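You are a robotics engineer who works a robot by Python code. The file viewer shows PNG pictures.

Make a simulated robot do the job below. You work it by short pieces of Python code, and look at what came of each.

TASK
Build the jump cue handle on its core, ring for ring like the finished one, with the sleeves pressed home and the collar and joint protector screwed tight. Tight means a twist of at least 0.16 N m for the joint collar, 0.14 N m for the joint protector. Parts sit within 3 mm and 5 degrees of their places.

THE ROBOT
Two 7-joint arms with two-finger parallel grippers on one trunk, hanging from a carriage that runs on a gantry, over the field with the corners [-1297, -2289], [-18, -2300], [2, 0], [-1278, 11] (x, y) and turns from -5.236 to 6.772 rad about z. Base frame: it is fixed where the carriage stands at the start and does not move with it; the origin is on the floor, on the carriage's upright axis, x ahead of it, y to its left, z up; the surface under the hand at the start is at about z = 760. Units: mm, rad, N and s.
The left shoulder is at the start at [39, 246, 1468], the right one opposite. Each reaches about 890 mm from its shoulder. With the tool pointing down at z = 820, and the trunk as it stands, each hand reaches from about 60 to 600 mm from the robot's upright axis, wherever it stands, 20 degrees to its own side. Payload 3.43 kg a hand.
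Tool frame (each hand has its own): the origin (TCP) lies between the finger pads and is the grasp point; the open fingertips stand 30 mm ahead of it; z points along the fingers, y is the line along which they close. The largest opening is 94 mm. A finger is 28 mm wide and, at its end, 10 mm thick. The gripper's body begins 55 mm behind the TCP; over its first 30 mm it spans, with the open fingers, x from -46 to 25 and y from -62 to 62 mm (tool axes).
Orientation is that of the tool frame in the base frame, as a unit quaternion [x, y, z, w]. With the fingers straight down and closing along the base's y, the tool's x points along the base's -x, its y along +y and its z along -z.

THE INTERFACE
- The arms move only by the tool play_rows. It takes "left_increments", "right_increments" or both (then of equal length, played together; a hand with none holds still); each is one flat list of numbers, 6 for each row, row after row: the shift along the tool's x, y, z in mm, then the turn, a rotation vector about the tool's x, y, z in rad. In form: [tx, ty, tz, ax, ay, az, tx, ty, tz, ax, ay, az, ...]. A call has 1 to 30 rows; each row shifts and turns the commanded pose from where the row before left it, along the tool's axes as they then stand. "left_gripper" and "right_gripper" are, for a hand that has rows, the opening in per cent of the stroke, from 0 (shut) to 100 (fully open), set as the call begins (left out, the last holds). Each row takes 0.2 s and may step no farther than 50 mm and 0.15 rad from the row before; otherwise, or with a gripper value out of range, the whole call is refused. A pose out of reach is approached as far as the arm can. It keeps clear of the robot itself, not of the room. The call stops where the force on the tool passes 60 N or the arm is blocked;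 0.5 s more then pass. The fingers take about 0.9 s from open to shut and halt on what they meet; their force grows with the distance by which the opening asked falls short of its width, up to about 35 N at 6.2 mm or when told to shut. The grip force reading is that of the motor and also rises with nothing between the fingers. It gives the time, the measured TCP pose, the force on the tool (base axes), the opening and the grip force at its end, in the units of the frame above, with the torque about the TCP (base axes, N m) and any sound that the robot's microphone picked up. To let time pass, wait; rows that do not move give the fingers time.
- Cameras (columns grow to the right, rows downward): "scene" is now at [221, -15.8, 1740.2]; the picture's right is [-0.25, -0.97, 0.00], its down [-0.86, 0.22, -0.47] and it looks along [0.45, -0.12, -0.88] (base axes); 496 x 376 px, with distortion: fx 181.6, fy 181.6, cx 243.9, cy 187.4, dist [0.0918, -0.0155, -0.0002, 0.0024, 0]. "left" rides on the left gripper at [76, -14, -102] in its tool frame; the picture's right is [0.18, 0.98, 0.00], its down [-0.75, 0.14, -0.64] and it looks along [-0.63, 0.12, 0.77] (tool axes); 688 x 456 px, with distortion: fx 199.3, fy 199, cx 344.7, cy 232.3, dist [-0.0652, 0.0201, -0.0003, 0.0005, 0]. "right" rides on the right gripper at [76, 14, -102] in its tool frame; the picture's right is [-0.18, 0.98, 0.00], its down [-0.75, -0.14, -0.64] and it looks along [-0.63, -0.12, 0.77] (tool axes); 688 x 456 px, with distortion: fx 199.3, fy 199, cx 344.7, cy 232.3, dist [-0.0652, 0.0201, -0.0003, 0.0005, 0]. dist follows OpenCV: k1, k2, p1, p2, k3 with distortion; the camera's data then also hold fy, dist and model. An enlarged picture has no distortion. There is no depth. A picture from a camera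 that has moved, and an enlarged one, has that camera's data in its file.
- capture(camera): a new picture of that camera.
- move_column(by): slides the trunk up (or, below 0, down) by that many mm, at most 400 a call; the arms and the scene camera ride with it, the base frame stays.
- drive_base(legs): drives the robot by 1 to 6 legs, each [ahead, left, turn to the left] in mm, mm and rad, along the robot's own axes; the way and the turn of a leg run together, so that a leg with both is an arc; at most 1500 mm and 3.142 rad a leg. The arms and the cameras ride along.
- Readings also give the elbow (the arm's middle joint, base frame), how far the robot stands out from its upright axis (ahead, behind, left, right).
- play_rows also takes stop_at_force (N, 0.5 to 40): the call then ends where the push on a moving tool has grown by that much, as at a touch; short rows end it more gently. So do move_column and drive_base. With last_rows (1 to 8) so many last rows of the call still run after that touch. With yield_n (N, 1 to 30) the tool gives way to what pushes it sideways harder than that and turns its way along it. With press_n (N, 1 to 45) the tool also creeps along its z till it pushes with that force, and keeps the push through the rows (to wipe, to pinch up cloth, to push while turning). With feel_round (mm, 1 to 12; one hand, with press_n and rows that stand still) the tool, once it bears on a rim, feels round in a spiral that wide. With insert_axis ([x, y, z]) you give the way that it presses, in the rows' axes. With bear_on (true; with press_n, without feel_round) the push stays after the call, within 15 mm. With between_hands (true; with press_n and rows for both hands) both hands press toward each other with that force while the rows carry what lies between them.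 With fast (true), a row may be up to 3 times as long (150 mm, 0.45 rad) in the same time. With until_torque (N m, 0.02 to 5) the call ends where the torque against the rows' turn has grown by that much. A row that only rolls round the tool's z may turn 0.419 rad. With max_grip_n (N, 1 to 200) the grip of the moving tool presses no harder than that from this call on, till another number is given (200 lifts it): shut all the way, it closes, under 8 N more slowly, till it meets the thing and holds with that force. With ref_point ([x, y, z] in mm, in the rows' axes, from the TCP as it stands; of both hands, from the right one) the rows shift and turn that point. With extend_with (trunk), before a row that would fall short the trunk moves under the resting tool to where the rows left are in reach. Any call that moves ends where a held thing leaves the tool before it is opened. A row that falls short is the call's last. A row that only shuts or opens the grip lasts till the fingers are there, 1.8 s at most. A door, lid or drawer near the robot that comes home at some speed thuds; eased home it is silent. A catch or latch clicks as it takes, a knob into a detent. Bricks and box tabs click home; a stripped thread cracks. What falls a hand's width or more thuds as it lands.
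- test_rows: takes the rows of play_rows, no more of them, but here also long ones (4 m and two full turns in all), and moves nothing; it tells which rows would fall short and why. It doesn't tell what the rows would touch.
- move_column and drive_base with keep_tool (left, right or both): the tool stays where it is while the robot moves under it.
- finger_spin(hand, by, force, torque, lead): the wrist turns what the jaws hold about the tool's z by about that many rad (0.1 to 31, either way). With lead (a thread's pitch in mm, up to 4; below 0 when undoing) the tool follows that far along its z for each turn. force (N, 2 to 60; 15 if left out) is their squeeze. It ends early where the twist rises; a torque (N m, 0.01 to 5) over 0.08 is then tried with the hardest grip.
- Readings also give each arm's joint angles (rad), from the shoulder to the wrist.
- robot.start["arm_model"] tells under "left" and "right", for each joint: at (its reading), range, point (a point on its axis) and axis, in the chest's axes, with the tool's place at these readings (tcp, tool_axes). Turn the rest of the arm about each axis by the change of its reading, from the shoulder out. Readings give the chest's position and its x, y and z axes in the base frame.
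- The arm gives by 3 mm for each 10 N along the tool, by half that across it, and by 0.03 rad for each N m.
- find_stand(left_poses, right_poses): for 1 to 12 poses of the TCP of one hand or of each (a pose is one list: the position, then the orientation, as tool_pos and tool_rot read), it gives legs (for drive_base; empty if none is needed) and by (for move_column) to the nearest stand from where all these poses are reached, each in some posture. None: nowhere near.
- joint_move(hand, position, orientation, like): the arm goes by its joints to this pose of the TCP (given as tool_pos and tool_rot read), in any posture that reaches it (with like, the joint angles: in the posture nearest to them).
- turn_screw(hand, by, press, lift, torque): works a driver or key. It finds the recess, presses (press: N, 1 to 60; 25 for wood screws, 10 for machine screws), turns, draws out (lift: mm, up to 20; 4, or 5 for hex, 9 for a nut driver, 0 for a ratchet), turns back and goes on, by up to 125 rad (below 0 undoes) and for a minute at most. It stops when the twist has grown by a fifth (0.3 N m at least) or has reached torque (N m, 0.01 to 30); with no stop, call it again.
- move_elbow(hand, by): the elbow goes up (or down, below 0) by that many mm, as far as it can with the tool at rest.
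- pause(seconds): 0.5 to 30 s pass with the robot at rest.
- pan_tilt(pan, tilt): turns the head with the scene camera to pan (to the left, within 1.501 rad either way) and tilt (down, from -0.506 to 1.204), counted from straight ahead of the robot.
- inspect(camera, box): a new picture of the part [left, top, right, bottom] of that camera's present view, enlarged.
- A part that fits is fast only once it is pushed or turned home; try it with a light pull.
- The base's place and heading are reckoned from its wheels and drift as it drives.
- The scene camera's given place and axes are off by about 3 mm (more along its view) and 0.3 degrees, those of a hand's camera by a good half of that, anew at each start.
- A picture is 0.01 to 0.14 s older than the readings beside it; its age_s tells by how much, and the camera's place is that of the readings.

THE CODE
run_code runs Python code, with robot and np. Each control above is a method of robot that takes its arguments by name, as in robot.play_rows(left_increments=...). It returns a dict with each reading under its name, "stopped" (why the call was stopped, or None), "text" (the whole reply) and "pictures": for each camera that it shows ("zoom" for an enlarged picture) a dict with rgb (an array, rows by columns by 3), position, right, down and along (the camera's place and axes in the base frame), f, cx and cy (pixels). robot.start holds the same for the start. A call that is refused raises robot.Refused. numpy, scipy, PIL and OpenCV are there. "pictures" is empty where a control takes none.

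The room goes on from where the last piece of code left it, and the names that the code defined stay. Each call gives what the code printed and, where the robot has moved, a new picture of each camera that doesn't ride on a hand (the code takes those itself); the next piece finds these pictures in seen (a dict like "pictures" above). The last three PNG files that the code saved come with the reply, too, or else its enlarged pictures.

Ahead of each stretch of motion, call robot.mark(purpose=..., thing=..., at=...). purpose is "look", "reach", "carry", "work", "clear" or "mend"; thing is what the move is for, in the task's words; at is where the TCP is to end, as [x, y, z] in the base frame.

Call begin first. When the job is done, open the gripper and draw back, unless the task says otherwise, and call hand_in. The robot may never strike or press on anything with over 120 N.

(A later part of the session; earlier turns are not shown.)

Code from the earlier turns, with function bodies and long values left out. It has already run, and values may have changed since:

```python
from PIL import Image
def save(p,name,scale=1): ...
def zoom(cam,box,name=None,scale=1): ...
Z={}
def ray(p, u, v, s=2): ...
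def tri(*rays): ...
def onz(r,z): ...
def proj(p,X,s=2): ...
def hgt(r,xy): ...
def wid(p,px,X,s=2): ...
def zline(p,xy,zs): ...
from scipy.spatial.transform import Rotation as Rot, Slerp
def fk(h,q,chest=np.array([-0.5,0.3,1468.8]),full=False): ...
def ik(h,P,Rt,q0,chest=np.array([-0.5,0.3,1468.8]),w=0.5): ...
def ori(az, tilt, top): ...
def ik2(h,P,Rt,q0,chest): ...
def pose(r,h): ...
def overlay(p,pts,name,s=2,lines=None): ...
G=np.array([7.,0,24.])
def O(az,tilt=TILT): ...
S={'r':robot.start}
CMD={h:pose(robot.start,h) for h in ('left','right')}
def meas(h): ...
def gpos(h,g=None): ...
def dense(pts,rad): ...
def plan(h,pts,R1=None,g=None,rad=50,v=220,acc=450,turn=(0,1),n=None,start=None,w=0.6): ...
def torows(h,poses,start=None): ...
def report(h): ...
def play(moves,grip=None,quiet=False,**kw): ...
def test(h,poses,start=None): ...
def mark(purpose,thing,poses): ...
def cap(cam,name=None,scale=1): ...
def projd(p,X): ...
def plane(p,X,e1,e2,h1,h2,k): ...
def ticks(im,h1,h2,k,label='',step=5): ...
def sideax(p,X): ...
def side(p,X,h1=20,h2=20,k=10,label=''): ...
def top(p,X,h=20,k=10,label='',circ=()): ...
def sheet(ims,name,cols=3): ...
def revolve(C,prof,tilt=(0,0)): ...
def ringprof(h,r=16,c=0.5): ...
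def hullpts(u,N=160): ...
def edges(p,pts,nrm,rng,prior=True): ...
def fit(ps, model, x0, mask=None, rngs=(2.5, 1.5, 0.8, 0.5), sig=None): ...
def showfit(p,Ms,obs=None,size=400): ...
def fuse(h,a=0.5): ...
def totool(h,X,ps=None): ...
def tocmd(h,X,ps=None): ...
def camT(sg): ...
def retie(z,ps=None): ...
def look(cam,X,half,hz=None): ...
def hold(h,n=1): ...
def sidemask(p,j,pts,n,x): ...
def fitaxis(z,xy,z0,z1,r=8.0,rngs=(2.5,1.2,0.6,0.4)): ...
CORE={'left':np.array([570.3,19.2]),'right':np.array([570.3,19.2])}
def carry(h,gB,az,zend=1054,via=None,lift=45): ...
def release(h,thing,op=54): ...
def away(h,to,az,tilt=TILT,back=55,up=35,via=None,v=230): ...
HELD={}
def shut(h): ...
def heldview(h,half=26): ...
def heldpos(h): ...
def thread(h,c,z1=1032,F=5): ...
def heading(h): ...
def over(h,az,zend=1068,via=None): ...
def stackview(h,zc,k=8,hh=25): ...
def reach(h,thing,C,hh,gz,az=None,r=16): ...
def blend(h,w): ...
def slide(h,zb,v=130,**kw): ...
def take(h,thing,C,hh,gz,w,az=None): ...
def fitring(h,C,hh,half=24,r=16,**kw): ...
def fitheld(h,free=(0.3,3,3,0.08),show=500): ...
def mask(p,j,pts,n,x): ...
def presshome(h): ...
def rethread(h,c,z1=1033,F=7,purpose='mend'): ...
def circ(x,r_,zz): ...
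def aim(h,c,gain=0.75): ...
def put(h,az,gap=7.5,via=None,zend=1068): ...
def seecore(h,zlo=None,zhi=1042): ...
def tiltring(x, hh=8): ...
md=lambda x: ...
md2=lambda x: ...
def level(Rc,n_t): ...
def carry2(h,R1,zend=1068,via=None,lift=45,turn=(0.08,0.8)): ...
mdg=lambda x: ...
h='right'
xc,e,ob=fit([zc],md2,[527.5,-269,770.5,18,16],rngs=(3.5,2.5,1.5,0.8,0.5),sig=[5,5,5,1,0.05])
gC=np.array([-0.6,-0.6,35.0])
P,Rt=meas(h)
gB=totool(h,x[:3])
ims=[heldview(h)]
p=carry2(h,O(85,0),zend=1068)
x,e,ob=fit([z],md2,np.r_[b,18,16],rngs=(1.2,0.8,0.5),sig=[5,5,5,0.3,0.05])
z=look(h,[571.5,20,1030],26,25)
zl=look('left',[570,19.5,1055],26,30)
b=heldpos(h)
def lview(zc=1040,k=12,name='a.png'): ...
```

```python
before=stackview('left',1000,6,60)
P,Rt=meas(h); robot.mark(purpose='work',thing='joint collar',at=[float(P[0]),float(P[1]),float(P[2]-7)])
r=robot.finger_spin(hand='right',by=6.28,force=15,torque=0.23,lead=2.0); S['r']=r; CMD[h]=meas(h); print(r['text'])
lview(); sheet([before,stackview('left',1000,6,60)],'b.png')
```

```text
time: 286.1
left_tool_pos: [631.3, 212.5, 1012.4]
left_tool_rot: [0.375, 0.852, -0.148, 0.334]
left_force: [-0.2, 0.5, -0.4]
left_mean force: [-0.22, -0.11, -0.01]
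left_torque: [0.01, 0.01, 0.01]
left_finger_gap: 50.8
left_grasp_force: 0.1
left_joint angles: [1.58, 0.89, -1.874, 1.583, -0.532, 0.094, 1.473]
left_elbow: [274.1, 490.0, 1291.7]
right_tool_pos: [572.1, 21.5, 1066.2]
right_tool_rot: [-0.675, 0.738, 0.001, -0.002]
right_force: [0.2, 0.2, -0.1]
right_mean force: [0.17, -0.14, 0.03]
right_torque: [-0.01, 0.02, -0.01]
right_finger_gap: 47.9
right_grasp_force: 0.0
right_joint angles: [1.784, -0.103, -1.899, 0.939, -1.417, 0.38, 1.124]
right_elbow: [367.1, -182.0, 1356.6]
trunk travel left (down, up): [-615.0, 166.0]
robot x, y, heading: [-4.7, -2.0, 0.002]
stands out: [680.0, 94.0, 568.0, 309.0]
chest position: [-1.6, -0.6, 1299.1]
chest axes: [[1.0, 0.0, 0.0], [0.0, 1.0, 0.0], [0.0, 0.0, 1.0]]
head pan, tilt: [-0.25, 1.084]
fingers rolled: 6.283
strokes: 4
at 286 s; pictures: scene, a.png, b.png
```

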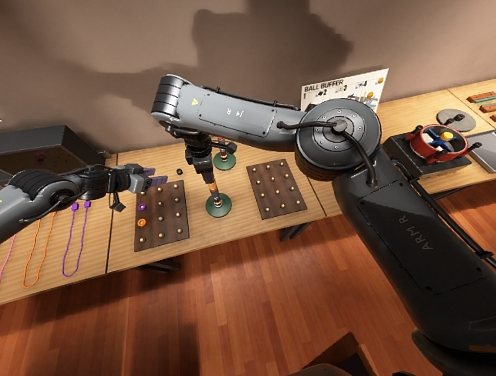

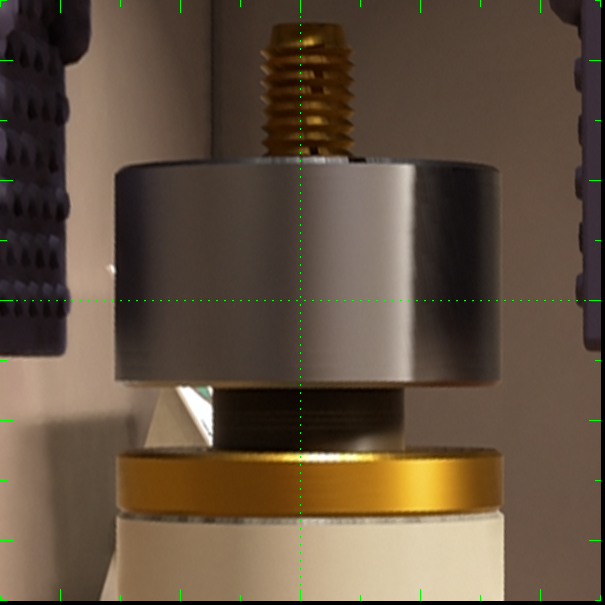

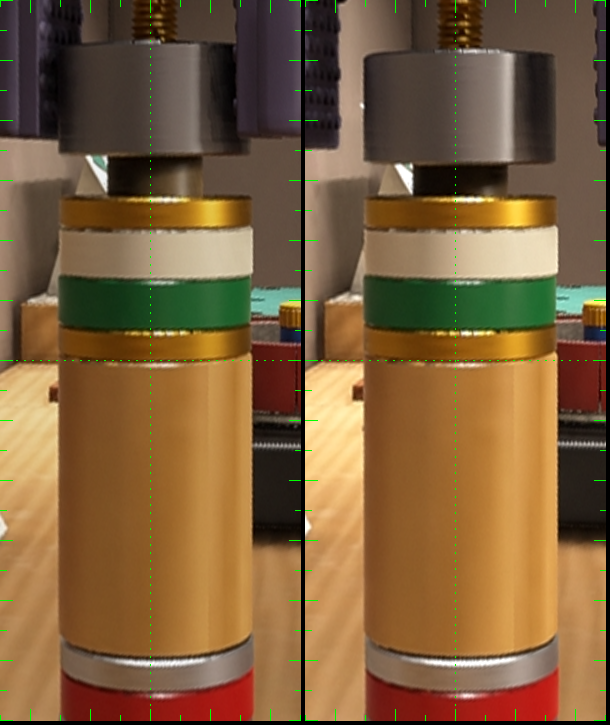

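```python
P,Rt=meas(h); robot.mark(purpose='work',thing='joint collar',at=[float(P[0]),float(P[1]),float(P[2]-5.4)])
r=robot.finger_spin(hand='right',by=28,force=15,torque=0.23,lead=1.5); S['r']=r; CMD[h]=meas(h); print(r['text'])
lview(); sheet([before,stackview('left',1000,6,60)],'b.png')
```

```text
time: 347.9
left_tool_pos: [631.3, 212.5, 1012.4]
left_tool_rot: [0.375, 0.852, -0.148, 0.334]
left_force: [0.0, -0.3, 0.4]
left_mean force: [0.17, -0.14, 0.16]
left_torque: [-0.02, 0.04, -0.03]
left_finger_gap: 50.8
left_grasp_force: 0.1
left_joint angles: [1.58, 0.89, -1.874, 1.583, -0.532, 0.094, 1.473]
left_elbow: [274.1, 490.0, 1291.7]
right_tool_pos: [571.5, 19.5, 1064.0]
right_tool_rot: [0.046, 0.999, 0.004, 0.002]
right_force: [-0.9, 0.0, 0.3]
right_mean force: [-0.03, 0.45, 0.14]
right_torque: [0.0, -0.03, -0.01]
right_finger_gap: 47.9
right_grasp_force: 0.1
right_joint angles: [1.724, -0.077, -1.773, 0.929, -1.48, 0.251, 2.665]
right_elbow: [371.0, -191.2, 1342.9]
trunk travel left (down, up): [-612.0, 169.0]
robot x, y, heading: [-4.7, -2.0, 0.002]
stands out: [680.0, 94.0, 568.0, 308.0]
chest position: [-1.6, -0.6, 1299.1]
chest axes: [[1.0, 0.0, 0.0], [0.0, 1.0, 0.0], [0.0, 0.0, 1.0]]
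head pan, tilt: [-0.25, 1.084]
fingers rolled: 17.279
strokes: 7
at 348 s; pictures: scene, a.png, b.png
```

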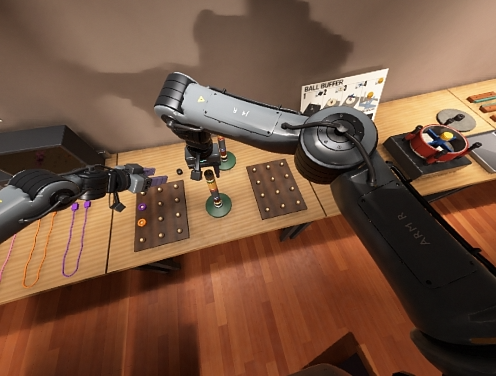

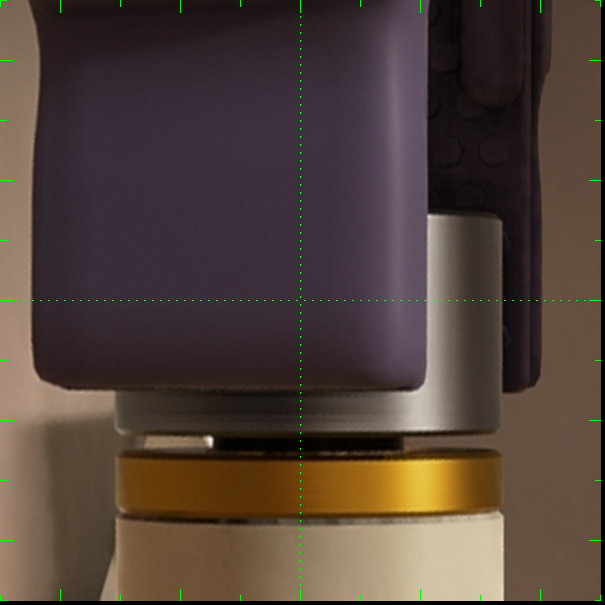

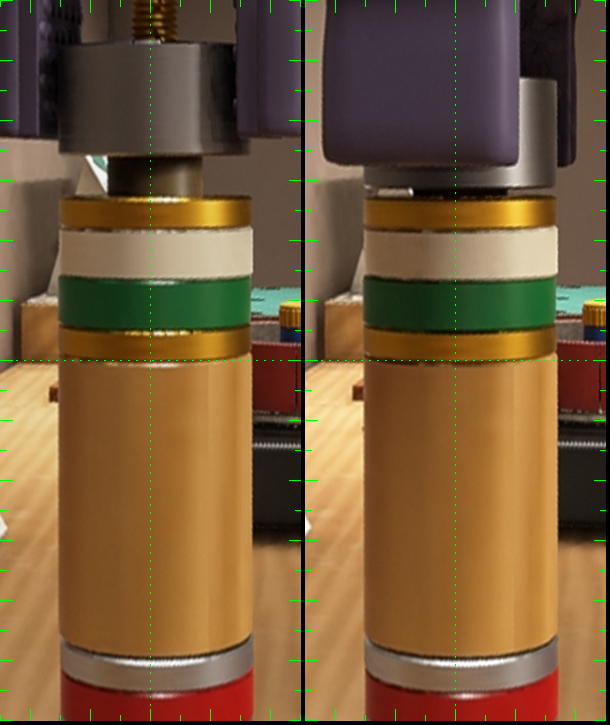

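```python
print(r['stopped'])
P,Rt=meas(h); robot.mark(purpose='work',thing='joint collar',at=[float(P[0]),float(P[1]),float(P[2]-1.3)])
r=robot.finger_spin(hand='right',by=10,force=15,torque=0.23,lead=1.5); S['r']=r; CMD[h]=meas(h); print(r['text']); print(r['stopped'])
lview(); sheet([before,stackview('left',1000,6,60)],'b.png')
```

```text
None
time: 390.7
left_tool_pos: [631.3, 212.5, 1012.4]
left_tool_rot: [0.375, 0.852, -0.148, 0.334]
left_force: [-1.2, 0.0, 0.0]
left_mean force: [-0.11, -0.01, -0.28]
left_torque: [-0.01, -0.01, 0.01]
left_finger_gap: 50.8
left_grasp_force: 0.1
left_joint angles: [1.58, 0.89, -1.874, 1.583, -0.532, 0.094, 1.473]
left_elbow: [274.1, 490.0, 1291.7]
right_tool_pos: [572.5, 19.7, 1063.0]
right_tool_rot: [0.999, -0.044, 0.003, 0.0]
right_force: [-0.1, 0.8, -0.4]
right_mean force: [-0.07, 0.14, 0.15]
right_torque: [-0.01, 0.02, 0.03]
right_finger_gap: 47.2
right_grasp_force: 0.1
right_joint angles: [1.936, -0.131, -2.199, 1.094, -1.11, 0.616, -0.227]
right_elbow: [353.6, -174.0, 1398.6]
trunk travel left (down, up): [-612.0, 169.0]
robot x, y, heading: [-4.7, -2.0, 0.002]
stands out: [680.0, 94.0, 568.0, 310.0]
chest position: [-1.6, -0.6, 1299.1]
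chest axes: [[1.0, 0.0, 0.0], [0.0, 1.0, 0.0], [0.0, 0.0, 1.0]]
head pan, tilt: [-0.25, 1.084]
fingers rolled: 3.037
strokes: 5
stopped: the twist at the wrist rose to the torque asked for
the twist at the wrist rose to the torque asked for
at 391 s; pictures: scene, a.png, b.png
```

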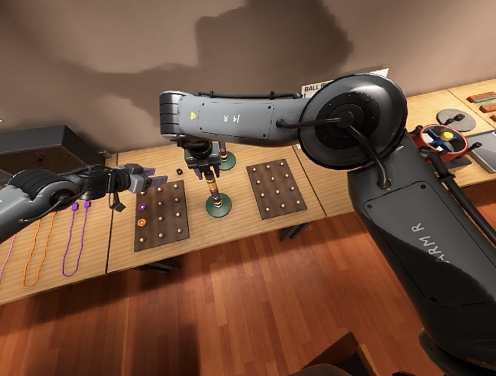

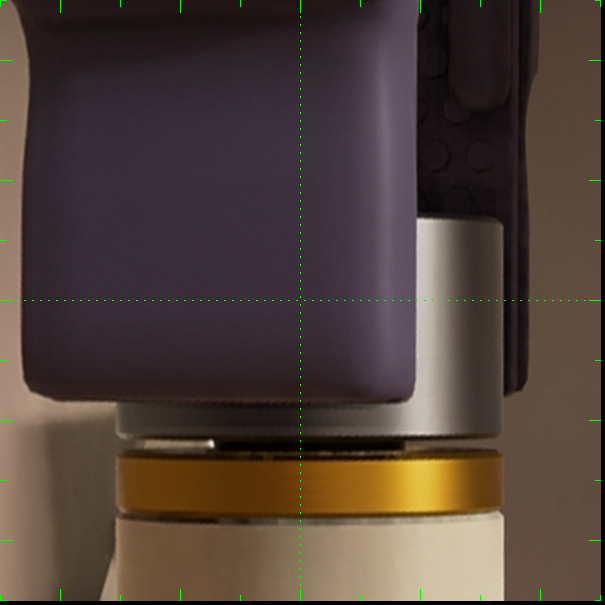

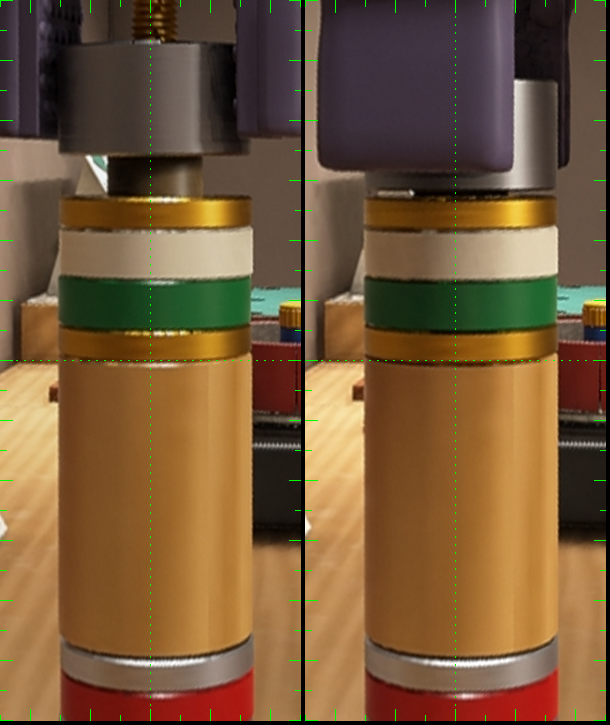

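```python
P,Rt=CMD[h]; g=P+Rt@G
p=plan(h,[g+[0,0,85],[500,-300,1080]],O(120,0),rad=45,turn=(0.2,1),acc=400); print(test(h,p)); mark('clear','joint collar',p); play({h:p})
lview(1045)
zl=look('left',[805,181,772],24,20); zs=look('scene',[805,181,772],24,20)
sheet([side(zl,[805,181,772],25,25,10,'left'),top(zs,[805,181,783],25,10,'scene',(14,)),side(look('left',[815,-59,1058],24,28),[815,-59,1055],25,25,10,'ref')],'b.png')
def q(Rm): return [float(a) for a in Rot.from_matrix(Rm).as_quat()]
for az in (-30,):
    print(robot.find_stand(left_poses=[[805,181,795]+q(O(az,0)),[805,181,860]+q(O(az,0)),[570,20,1120]+q(O(-60,0)),[570,20,1080]+q(O(-60,0))])['text'])
```

```text
every row is in reach
right t 393.7 G [ 499.58 -299.14 1080.11] err [-0.5   0.84  0.1 ] mrad [ 0.73 -2.73  2.71] F [-0.8, 0.9, -0.3] gap 47.2 0.0 q [ 2.13  0.78 -2.15  1.78 -1.32  0.34  0.41] chest 1299.3  
   | ["right joints allow a turn about the tool's z of: [2.618, -3.491]"]
legs: [[0.0, 0.0, -1.047]]
by: -200.0
at 394 s; pictures: scene, a.png, b.png
```

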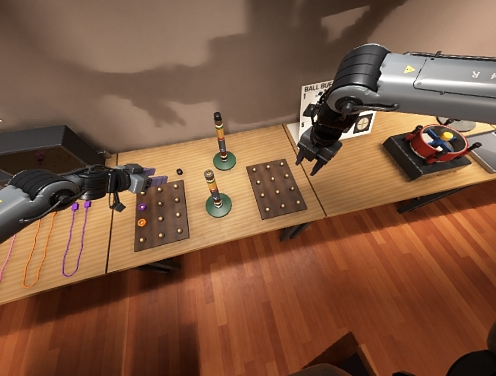

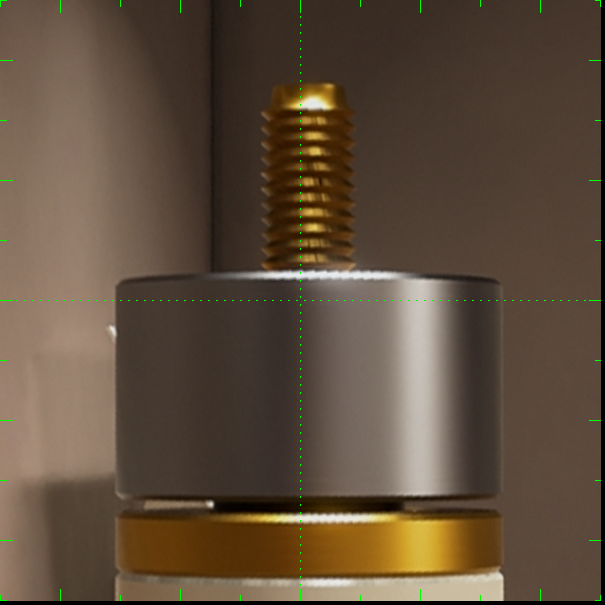

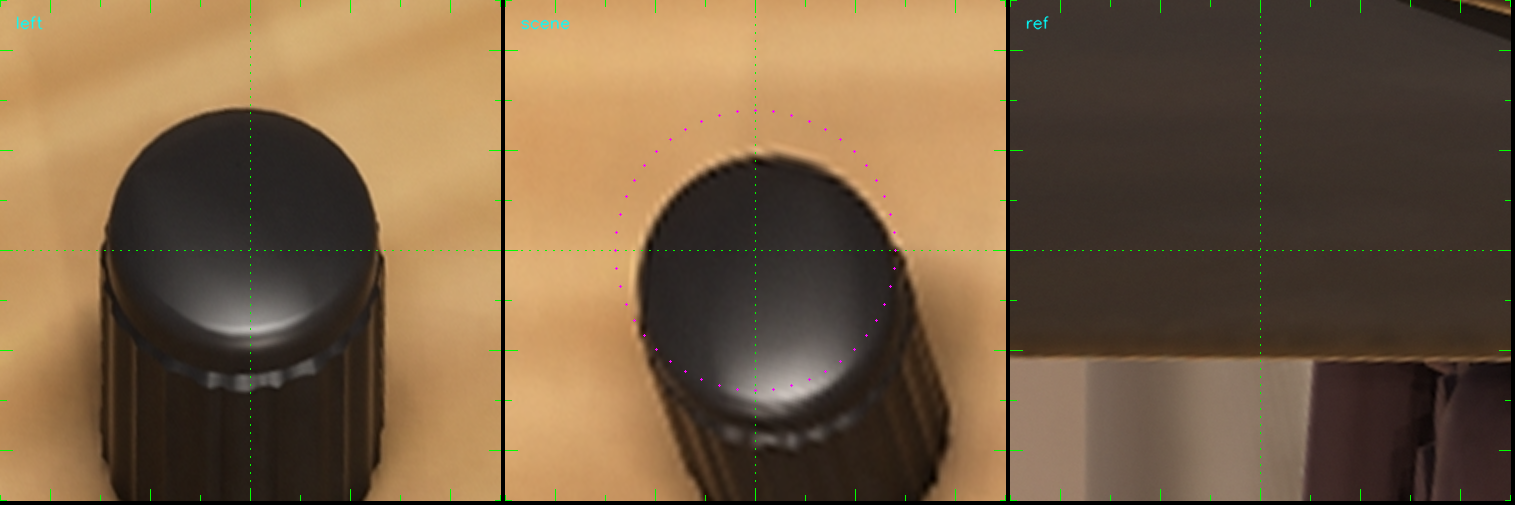

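```python
zl=look('left',[803,181,768],26,24); zs=look('scene',[803,181,768],26,24)
def capprof(hh,r=14): return [(r-0.6,0),(r,0.8),(r,hh-4.5),(r-0.6,hh-4),(r-0.8,hh-2.2),(r-2,hh-1.2),(r-6,hh-0.4),(0.1,hh)]
md3=lambda x:[revolve(x[:3],capprof(x[3],x[4]))]
x,e,ob=fit([zl,zs],md3,[800,183,757,24,14],rngs=(5,3.5,2.5,1.5,0.8)); print(x,e); PR=x
sheet([showfit(zl,md3(x),ob,450),showfit(zs,md3(x),ob,450)],'a.png')
qn=np.array(S['r']['left_joint angles'])
for turn in (-0.7,-0.85,-1.0):
  for cz in (1299,1230):
    Rb=Rot.from_rotvec([0,0,turn]).as_matrix(); ch=np.array([-1,0,cz]); q_=qn.copy(); out=[]
    for Pw,az in (([640,205,1010],None),([802,182,835],-40),([802,182,790],-40),([570,20,1110],-85),([570,20,1075],-85)):
        Rw=O(-48) if az is None else O(az,0)
        q_,e=ik('left',Rb.T@np.array(Pw,float),Rb.T@Rw,q_,ch); out.append((q_.round(2).tolist(),round(e,1)))
    print(turn,cz); [print('    ',o) for o in out]
```

```text
[806.34 181.48 752.62  23.63  13.97] 0.20037946802312473
-0.7 1299
     ([1.47, 2.05, -1.83, 2.03, -0.49, 0.04, 1.37], np.float64(0.0))
     ([1.38, 0.81, -2.48, 0.58, -0.71, 0.7, 1.74], np.float64(0.0))
     ([1.18, 0.7, -2.54, 0.34, -0.51, 0.85, 1.9], np.float64(0.0))
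     ([2.38, 1.08, -2.35, 1.99, -1.39, 0.3, 1.58], np.float64(0.0))
     ([2.31, 1.08, -2.38, 1.99, -1.32, 0.24, 1.59], np.float64(0.0))
-0.7 1230
     ([1.54, 2.1, -1.64, 2.09, -0.74, 0.08, 1.44], np.float64(0.0))
     ([1.52, 0.92, -2.24, 0.68, -1.06, 0.51, 1.48], np.float64(0.0))
     ([1.38, 0.84, -2.26, 0.55, -0.94, 0.59, 1.52], np.float64(0.0))
     ([2.59, 0.99, -2.44, 1.96, -1.44, 0.47, 1.55], np.float64(0.0))
     ([2.53, 1.02, -2.46, 1.99, -1.37, 0.4, 1.58], np.float64(0.0))
-0.85 1299
     ([1.39, 2.28, -1.85, 2.07, -0.42, 0.1, 1.33], np.float64(0.0))
     ([1.34, 1.11, -2.22, 0.74, -0.85, 0.51, 1.58], np.float64(0.0))
     ([1.16, 0.99, -2.21, 0.56, -0.72, 0.62, 1.65], np.float64(0.0))
     ([2.56, 1.24, -2.54, 2.06, -1.44, 0.25, 1.63], np.float64(30.4))
     ([2.51, 1.31, -2.54, 2.08, -1.44, 0.17, 1.6], np.float64(14.2))
-0.85 1230
     ([1.46, 2.36, -1.63, 2.12, -0.68, 0.14, 1.4], np.float64(0.0))
     ([1.45, 1.23, -1.97, 0.83, -1.15, 0.31, 1.4], np.float64(0.0))
     ([1.31, 1.16, -1.97, 0.73, -1.03, 0.38, 1.43], np.float64(0.0))
     ([2.68, 1.11, -2.54, 2.04, -1.44, 0.4, 1.68], np.float64(57.6))
     ([2.62, 1.18, -2.54, 2.05, -1.44, 0.32, 1.65], np.float64(44.6))
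-1.0 1299
     ([1.32, 2.49, -1.91, 2.07, -0.32, 0.17, 1.31], np.float64(0.0))
     ([1.26, 1.37, -2.11, 0.87, -0.83, 0.45, 1.57], np.float64(0.0))
     ([1.06, 1.26, -2.09, 0.74, -0.66, 0.54, 1.67], np.float64(0.0))
     ([0.5, 1.92, -0.46, 2.21, -1.44, 0.28, 1.58], np.float64(0.0))
     ([0.48, 1.89, -0.54, 2.21, -1.36, 0.2, 1.59], np.float64(0.0))
-1.0 1230
     ([0.85, 2.54, -1.73, 2.14, 0.0, 0.28, 1.56], np.float64(0.0))
     ([1.17, 1.5, -1.66, 0.95, -1.15, 0.25, 1.38], np.float64(0.0))
     ([1.06, 1.42, -1.7, 0.87, -1.01, 0.33, 1.43], np.float64(0.0))
     ([0.4, 2.08, -0.26, 2.18, -1.44, 0.49, 1.56], np.float64(0.0))
     ([0.41, 2.04, -0.35, 2.21, -1.38, 0.4, 1.59], np.float64(0.0))
at 394 s; pictures: a.png
```

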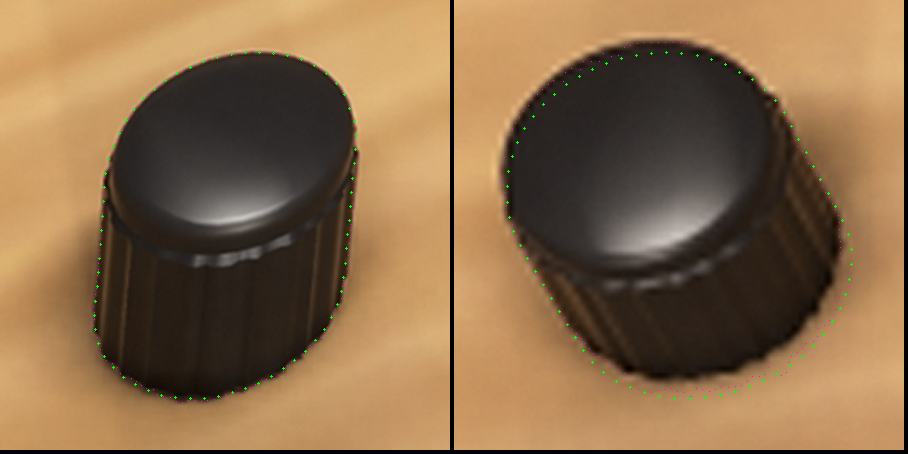

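```python
P,Rt=meas('left'); robot.mark(purpose='reach',thing='joint protector',at=[float(a) for a in P])
r=robot.drive_base(legs=[[0,0,-0.73]],keep_tool='left'); S['r']=r; print(r['text'])
for hh_ in CMD: CMD[hh_]=meas(hh_)
h='left'; gP=np.array([0,-0.7,35.0])
p=plan(h,[[797,186,815]],O(-38,0),g=gP,acc=400); print(len(p),test(h,p+[(np.array([800,184.5,760])-O(-38,0)@gP,O(-38,0))]))
```

```text
time: 400.2
left_tool_pos: [632.4, 210.7, 1012.5]
left_tool_rot: [0.379, 0.85, -0.149, 0.334]
left_force: [-0.1, 0.0, 0.2]
left_torque: [-0.06, 0.02, 0.01]
left_finger_gap: 50.8
left_grasp_force: 0.1
left_joint angles: [1.583, 2.149, -1.887, 2.054, -0.574, 0.04, 1.312]
left_elbow: [275.8, 485.9, 1287.6]
right_tool_pos: [172.1, -549.9, 1103.5]
right_tool_rot: [-0.63, 0.777, -0.002, 0.0]
right_force: [-0.5, 0.1, -0.9]
right_torque: [0.0, -0.02, 0.0]
right_finger_gap: 47.2
right_grasp_force: 0.1
right_joint angles: [2.142, 0.773, -2.171, 1.785, -1.307, 0.349, 0.41]
right_elbow: [-114.0, -526.1, 1426.9]
trunk travel left (down, up): [-613.0, 168.0]
robot x, y, heading: [-4.8, 1.1, -0.731]
stands out: [551.0, 193.0, 648.0, 548.0]
chest position: [-1.3, 0.5, 1300.2]
chest axes: [[0.7427, -0.6696, -0.0001], [0.6696, 0.7427, 0.0], [0.0001, -0.0001, 1.0]]
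head pan, tilt: [-0.25, 1.084]
10 every row is in reach
at 400 s; pictures: scene
```

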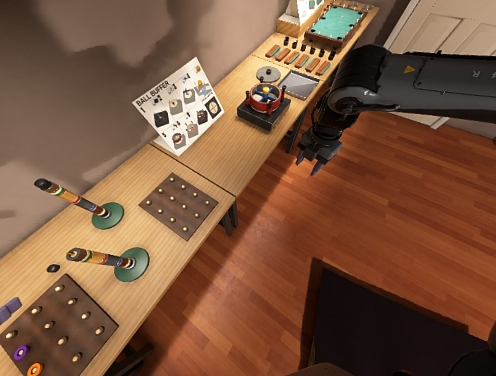

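```python
mark('reach','joint protector',p); play({h:p})
z=look(h,[800,184,771],26,22); Z['pr1']=z
x,e,ob=fit([z],md3,[800,184.5,760,23,13.7],rngs=(6,4,2.5,1.5,0.8,0.5),sig=[50,50,0.5,5,5]); print(x,e); PR=x
sheet([showfit(z,md3(x),ob,500)],'a.png'); cap('left','b.png')
```

```text
left t 402.7 G [793.29 190.56 825.03] err [ 1.47 -0.35 -1.  ] mrad [3.19 3.13 5.17] F [0.8, -0.1, 0.9] gap 50.8 0.1 q [ 1.3   0.89 -2.1   0.52 -1.    0.52  1.48] chest 1302.8  
   | ["left joints allow a turn about the tool's z of: [4.712, -1.745]"]
[802.73 182.05 760.    22.68  13.82] 0.07981081044771142
at 403 s; pictures: scene, a.png, b.png
```

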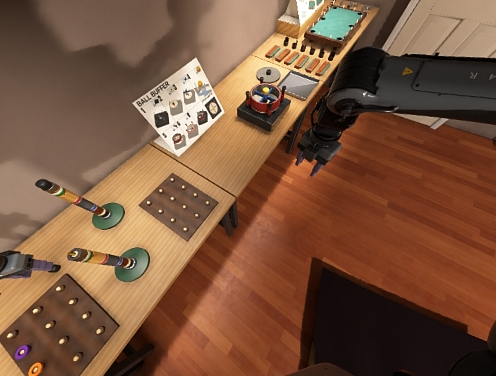

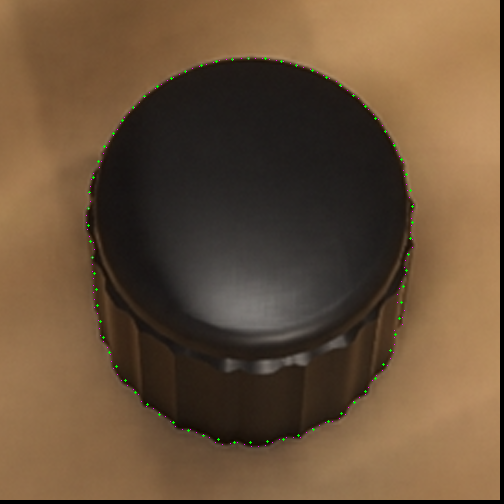

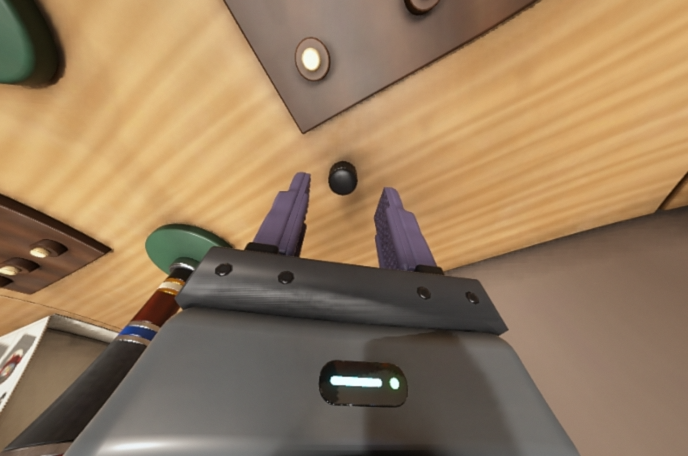

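```python
fuse(h); gP=np.array([1.2,-0.6,36.0])
p=plan(h,[tocmd(h,PR[:3]+[-0.3,0.2,0.7])],O(-38,0),g=gP,v=90,acc=200); print(test(h,p)); mark('reach','joint protector',p); play({h:p})
P,Rt=meas(h); z=look(h,P+Rt@gP+[0,0,11],26,20)
md4=lambda x:[revolve(x[:3],capprof(x[3],13.78))]
x,e,ob=fit([z],md4,np.r_[P+Rt@gP,22.7],rngs=(3.5,2.5,1.5,0.8,0.5),sig=[50,50,50,1]); print(x,e,totool(h,x[:3]))
sheet([showfit(z,md4(x),ob,500)],'a.png')
z2=look(h,P+Rt@np.array([0,0,25]),36,14); gp=S['r'][h+'_finger_gap']/2+1.5
overlay(z2,{n:P+Rt@np.array(v) for n,v in {'a':[14,gp-0.55,30],'b':[-14,gp-0.55,30],'c':[14,-gp-0.55,30],'d':[-14,-gp-0.55,30]}.items()},'b.png')
```

```text
every row is in reach
left t 404.2 G [796.47 185.21 773.39] err [-1.14 -1.01  0.18] mrad [-5.67  1.95 -7.48] F [-0.1, 0.3, 0.6] gap 50.8 0.0 q [ 1.14  0.72 -2.33  0.26 -0.72  0.81  1.69] chest 1299.6  
   | ["left joints allow a turn about the tool's z of: [4.887, -1.222]"]
[800.71 182.25 761.33  22.4 ] 0.08751889223173412 [ 1.86  0.38 36.07]
at 404 s; pictures: scene, a.png, b.png
```

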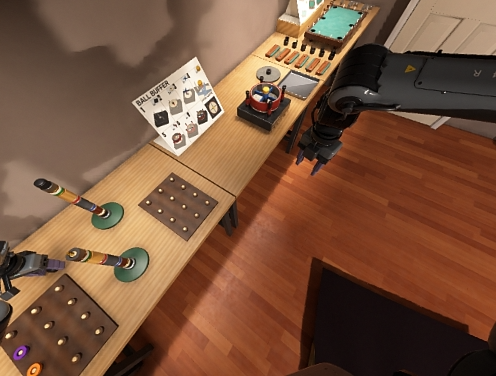

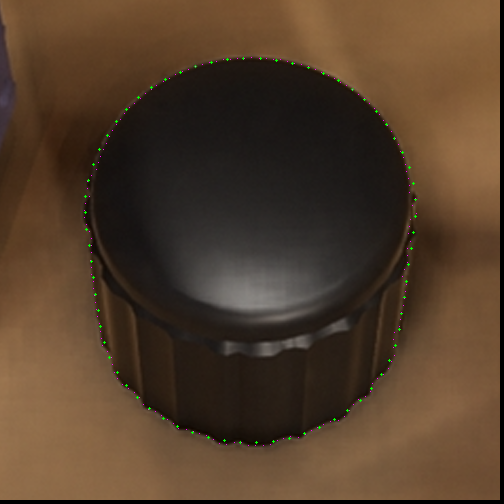

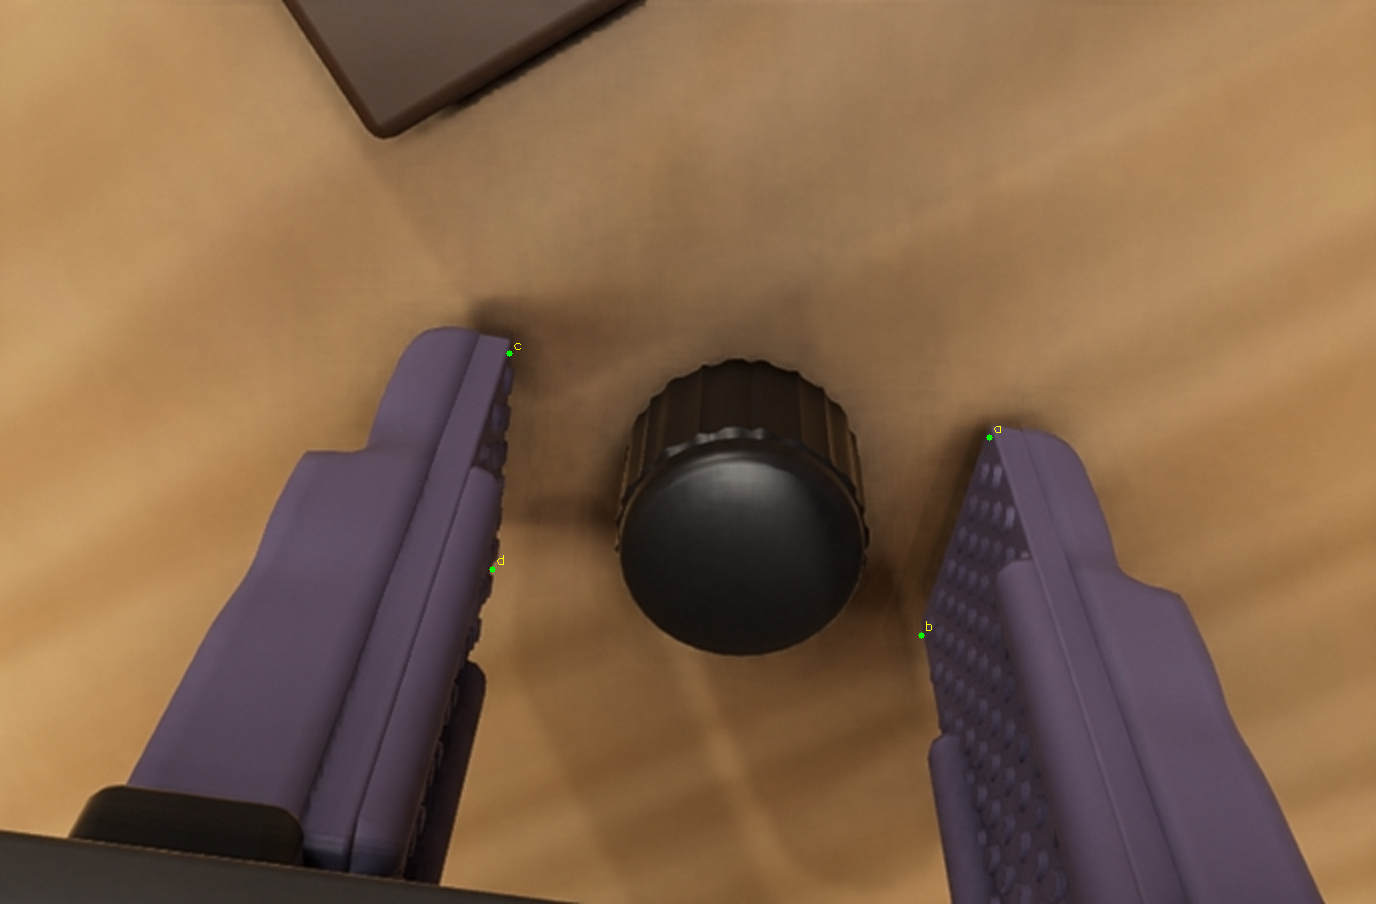

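```python
gB=totool(h,x[:3]); gB[1]=-0.55; HELD[h]=dict(gB=gB,hh=22.5,r=13.78,thing='joint protector',axis=Rt.T@np.array([0,0,1.]))
shut(h); P,Rt=meas(h); z=look(h,P+Rt@gB+[0,0,11],26,20)
x,e,ob=fit([z],md4,np.r_[P+Rt@gB,22.5],rngs=(1.5,0.8,0.5),sig=[50,50,50,0.5]); print(x,e,totool(h,x[:3])); sheet([showfit(z,md4(x),ob,500)],'a.png')
fuse(h); CORE['left']=np.array([570.5,20.0])
for az in (-60,-90):
    p=carry2(h,O(az,0),zend=1070); print(az,len(p),test(h,p))
```

```text
gap 25.3 34.8 F [0.2, -0.2, 0.7] None
[800.87 181.22 760.04  22.95] 0.09346627493357762 [ 1.14 -0.74 37.56]
-60 14 every row is in reach
-90 15 every row is in reach
at 405 s; pictures: scene, a.png
```

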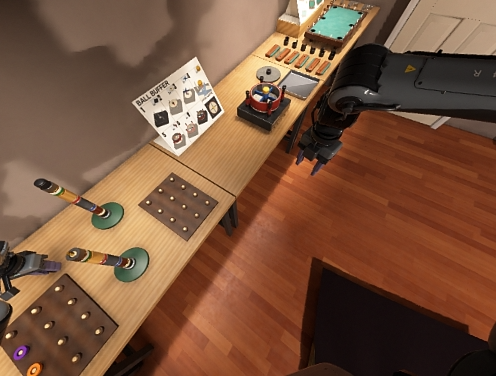

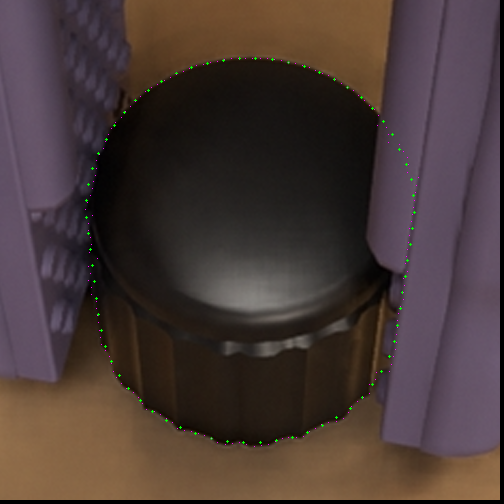

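```python
P,Rt=meas(h); robot.mark(purpose='carry',thing='joint protector',at=[float(P[0]),float(P[1]),float(P[2]+140)])
r=robot.move_column(by=140); S['r']=r
for hh_ in CMD: CMD[hh_]=(CMD[hh_][0]+np.array([0,0,140.]),CMD[hh_][1])
report(h); fuse(h)
P,Rt=CMD[h]; b=P+Rt@gB; c=CORE[h]; u=(b[:2]-c)/np.linalg.norm(b[:2]-c)
p=plan(h,[np.r_[c+u*110,1088],np.r_[c,1095],np.r_[c,1070]],O(-75,0),g=gB,rad=[70,22],v=220,acc=330,turn=(0,0.8)); print(test(h,p)); mark('carry','joint protector',p); play({h:p})
b=heldpos(h); print(b)
z=look(h,b+[0,0,11],26,20); x,e,ob=fit([z],md4,np.r_[b,22.5],rngs=(1.0,0.8,0.5),sig=[50,50,0.3,0.5]); print(x,e,totool(h,x[:3])); ims=[showfit(z,md4(x),ob,500)]
z=look(h,[570.5,20,1035],26,30); ims.append(top(z,[570.5,20,1046.5],25,10,'left',(16,))); sheet(ims,'a.png'); 
Image.fromarray(look(h,[570.5,20,1020],30,70)['rgb'][::-1,::-1].astype(np.uint8)).resize((1032,678)).save('b.png'); save(look('scene',[570.5,20,1060],35,40),'c.png',2)
```

```text
left t 407.3 G [797.57 187.01 913.99] err [0.38 1.14 0.59] mrad [-2.84  0.98 -3.74] F [-0.3, -0.3, -1.0] gap 25.3 35.4 q [ 1.13  0.73 -2.33  0.26 -0.72  0.81  1.69] chest 1438.9  
every row is in reach
left t 410.2 G [ 570.28   23.49 1080.51] err [ 0.59 -1.65 -1.57] mrad [ 1.59 -1.22  4.8 ] F [-0.4, -0.2, -0.3] gap 25.3 35.4 q [ 1.67  1.2  -1.93  1.91 -1.31 -0.06  1.69] chest 1445.5  
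   | ["left joints allow a turn about the tool's z of: [4.712, -1.222]"]
[ 571.12   18.41 1068.44]
[ 570.67   18.45 1068.37   22.64] 0.10606709923046147 [ 2.02 -0.98 36.13]
at 410 s; pictures: scene, a.png, b.png, c.png
```

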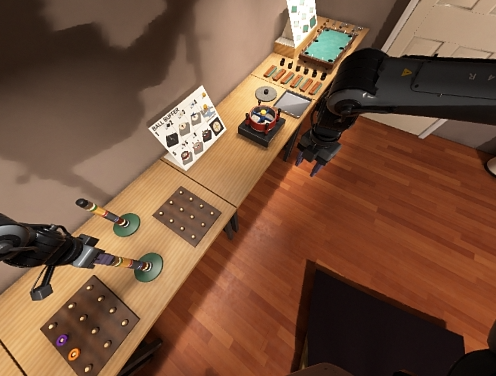

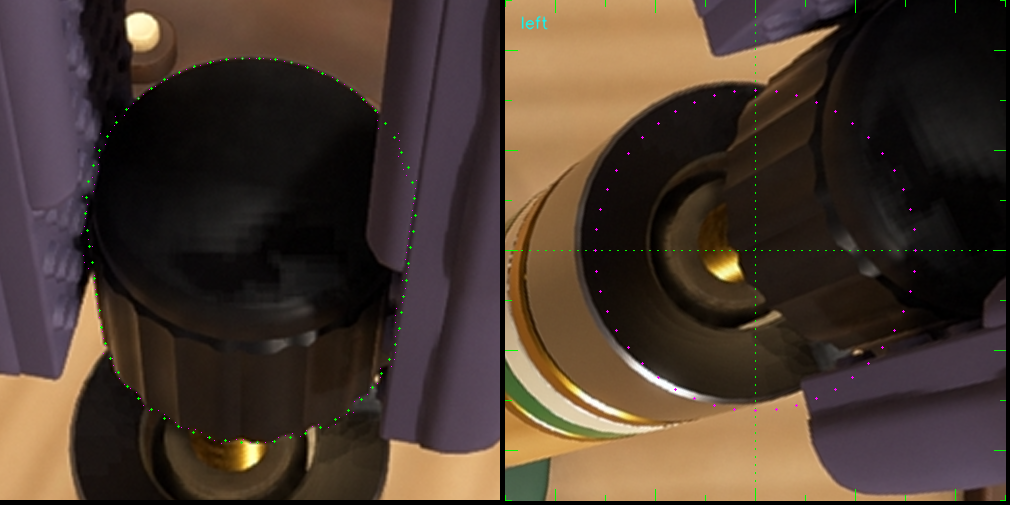

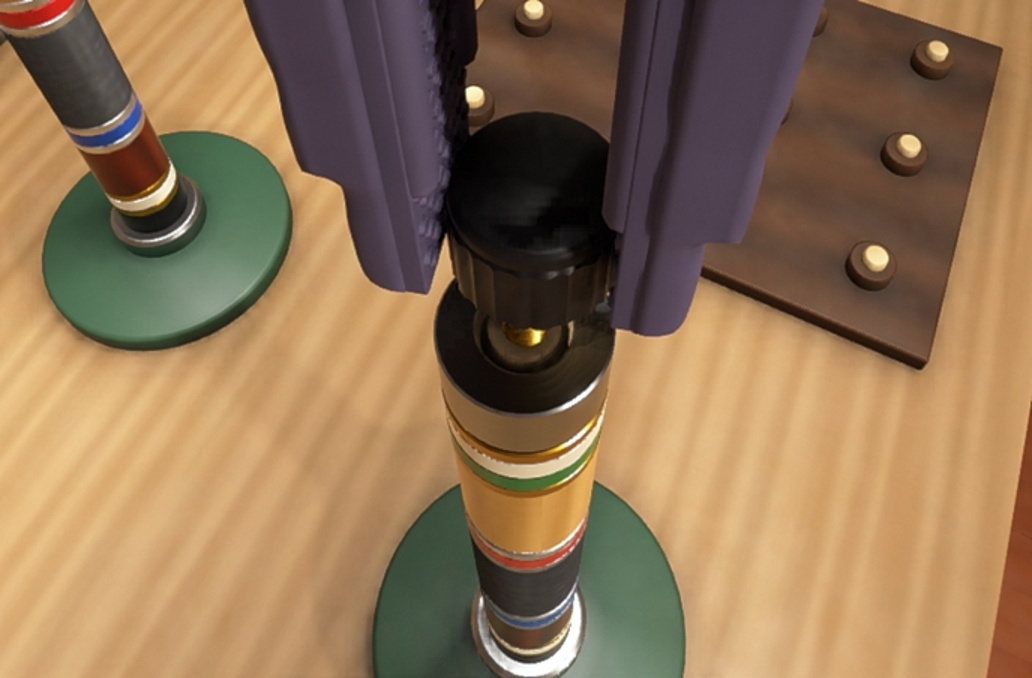

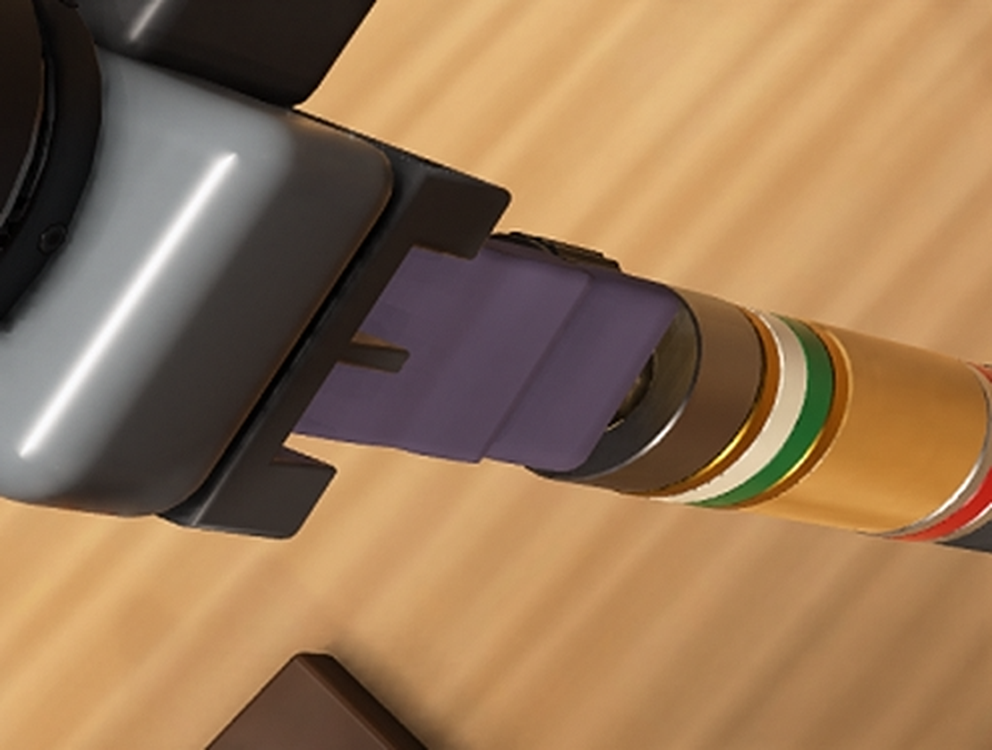

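```python
b=heldpos(h); fuse(h); c=b[:2]+np.array([0.15,3.3]); H=HELD[h]
p1=plan(h,[tocmd(h,np.r_[c,1067.5])],g=gB,v=25,acc=150,n=2); p2=plan(h,[tocmd(h,np.r_[c,1048])],g=gB,v=15,acc=150,start=p1[-1])
mark('carry','joint protector',p2); r=play({h:p1+p2},stop_at_force=6); b=heldpos(h); print(b,r[h+'_torque'])
Image.fromarray(look(h,[571,21,1045],26,30)['rgb'][::-1,::-1].astype(np.uint8)).resize((1032,678)).save('b.png'); save(look('scene',[570.5,20,1055],28,30),'c.png',2)
z=look(h,[571,21,1040],26,30); sheet([top(z,[b[0],b[1],1047],25,10,'z1047',(16,)),top(z,b,25,10,'foot',(13.8,))],'a.png')
```

```text
left t 412.5 G [ 570.21   27.73 1068.12] err [0. 0. 0.] mrad [0. 0. 0.] F [1.6, 2.1, -0.2] gap 25.2 35.0 q [ 1.64  1.21 -1.94  1.9  -1.28 -0.07  1.68] chest 1445.4 STOP stopped in row 9 (left hand): the force on the tool changed by as much as was asked; the commanded pose now lies on the row's line, as far along as the tool got
   | ["left joints allow a turn about the tool's z of: [4.712, -1.222]", "stopped in row 9 (left hand): the force on the tool changed by as much as was asked; the commanded pose now lies on the row's line, as far along as the tool got"]
[ 571.07   22.66 1056.04] [0.04, 0.01, 0.02]
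at 413 s; pictures: scene, b.png, c.png, a.png
```

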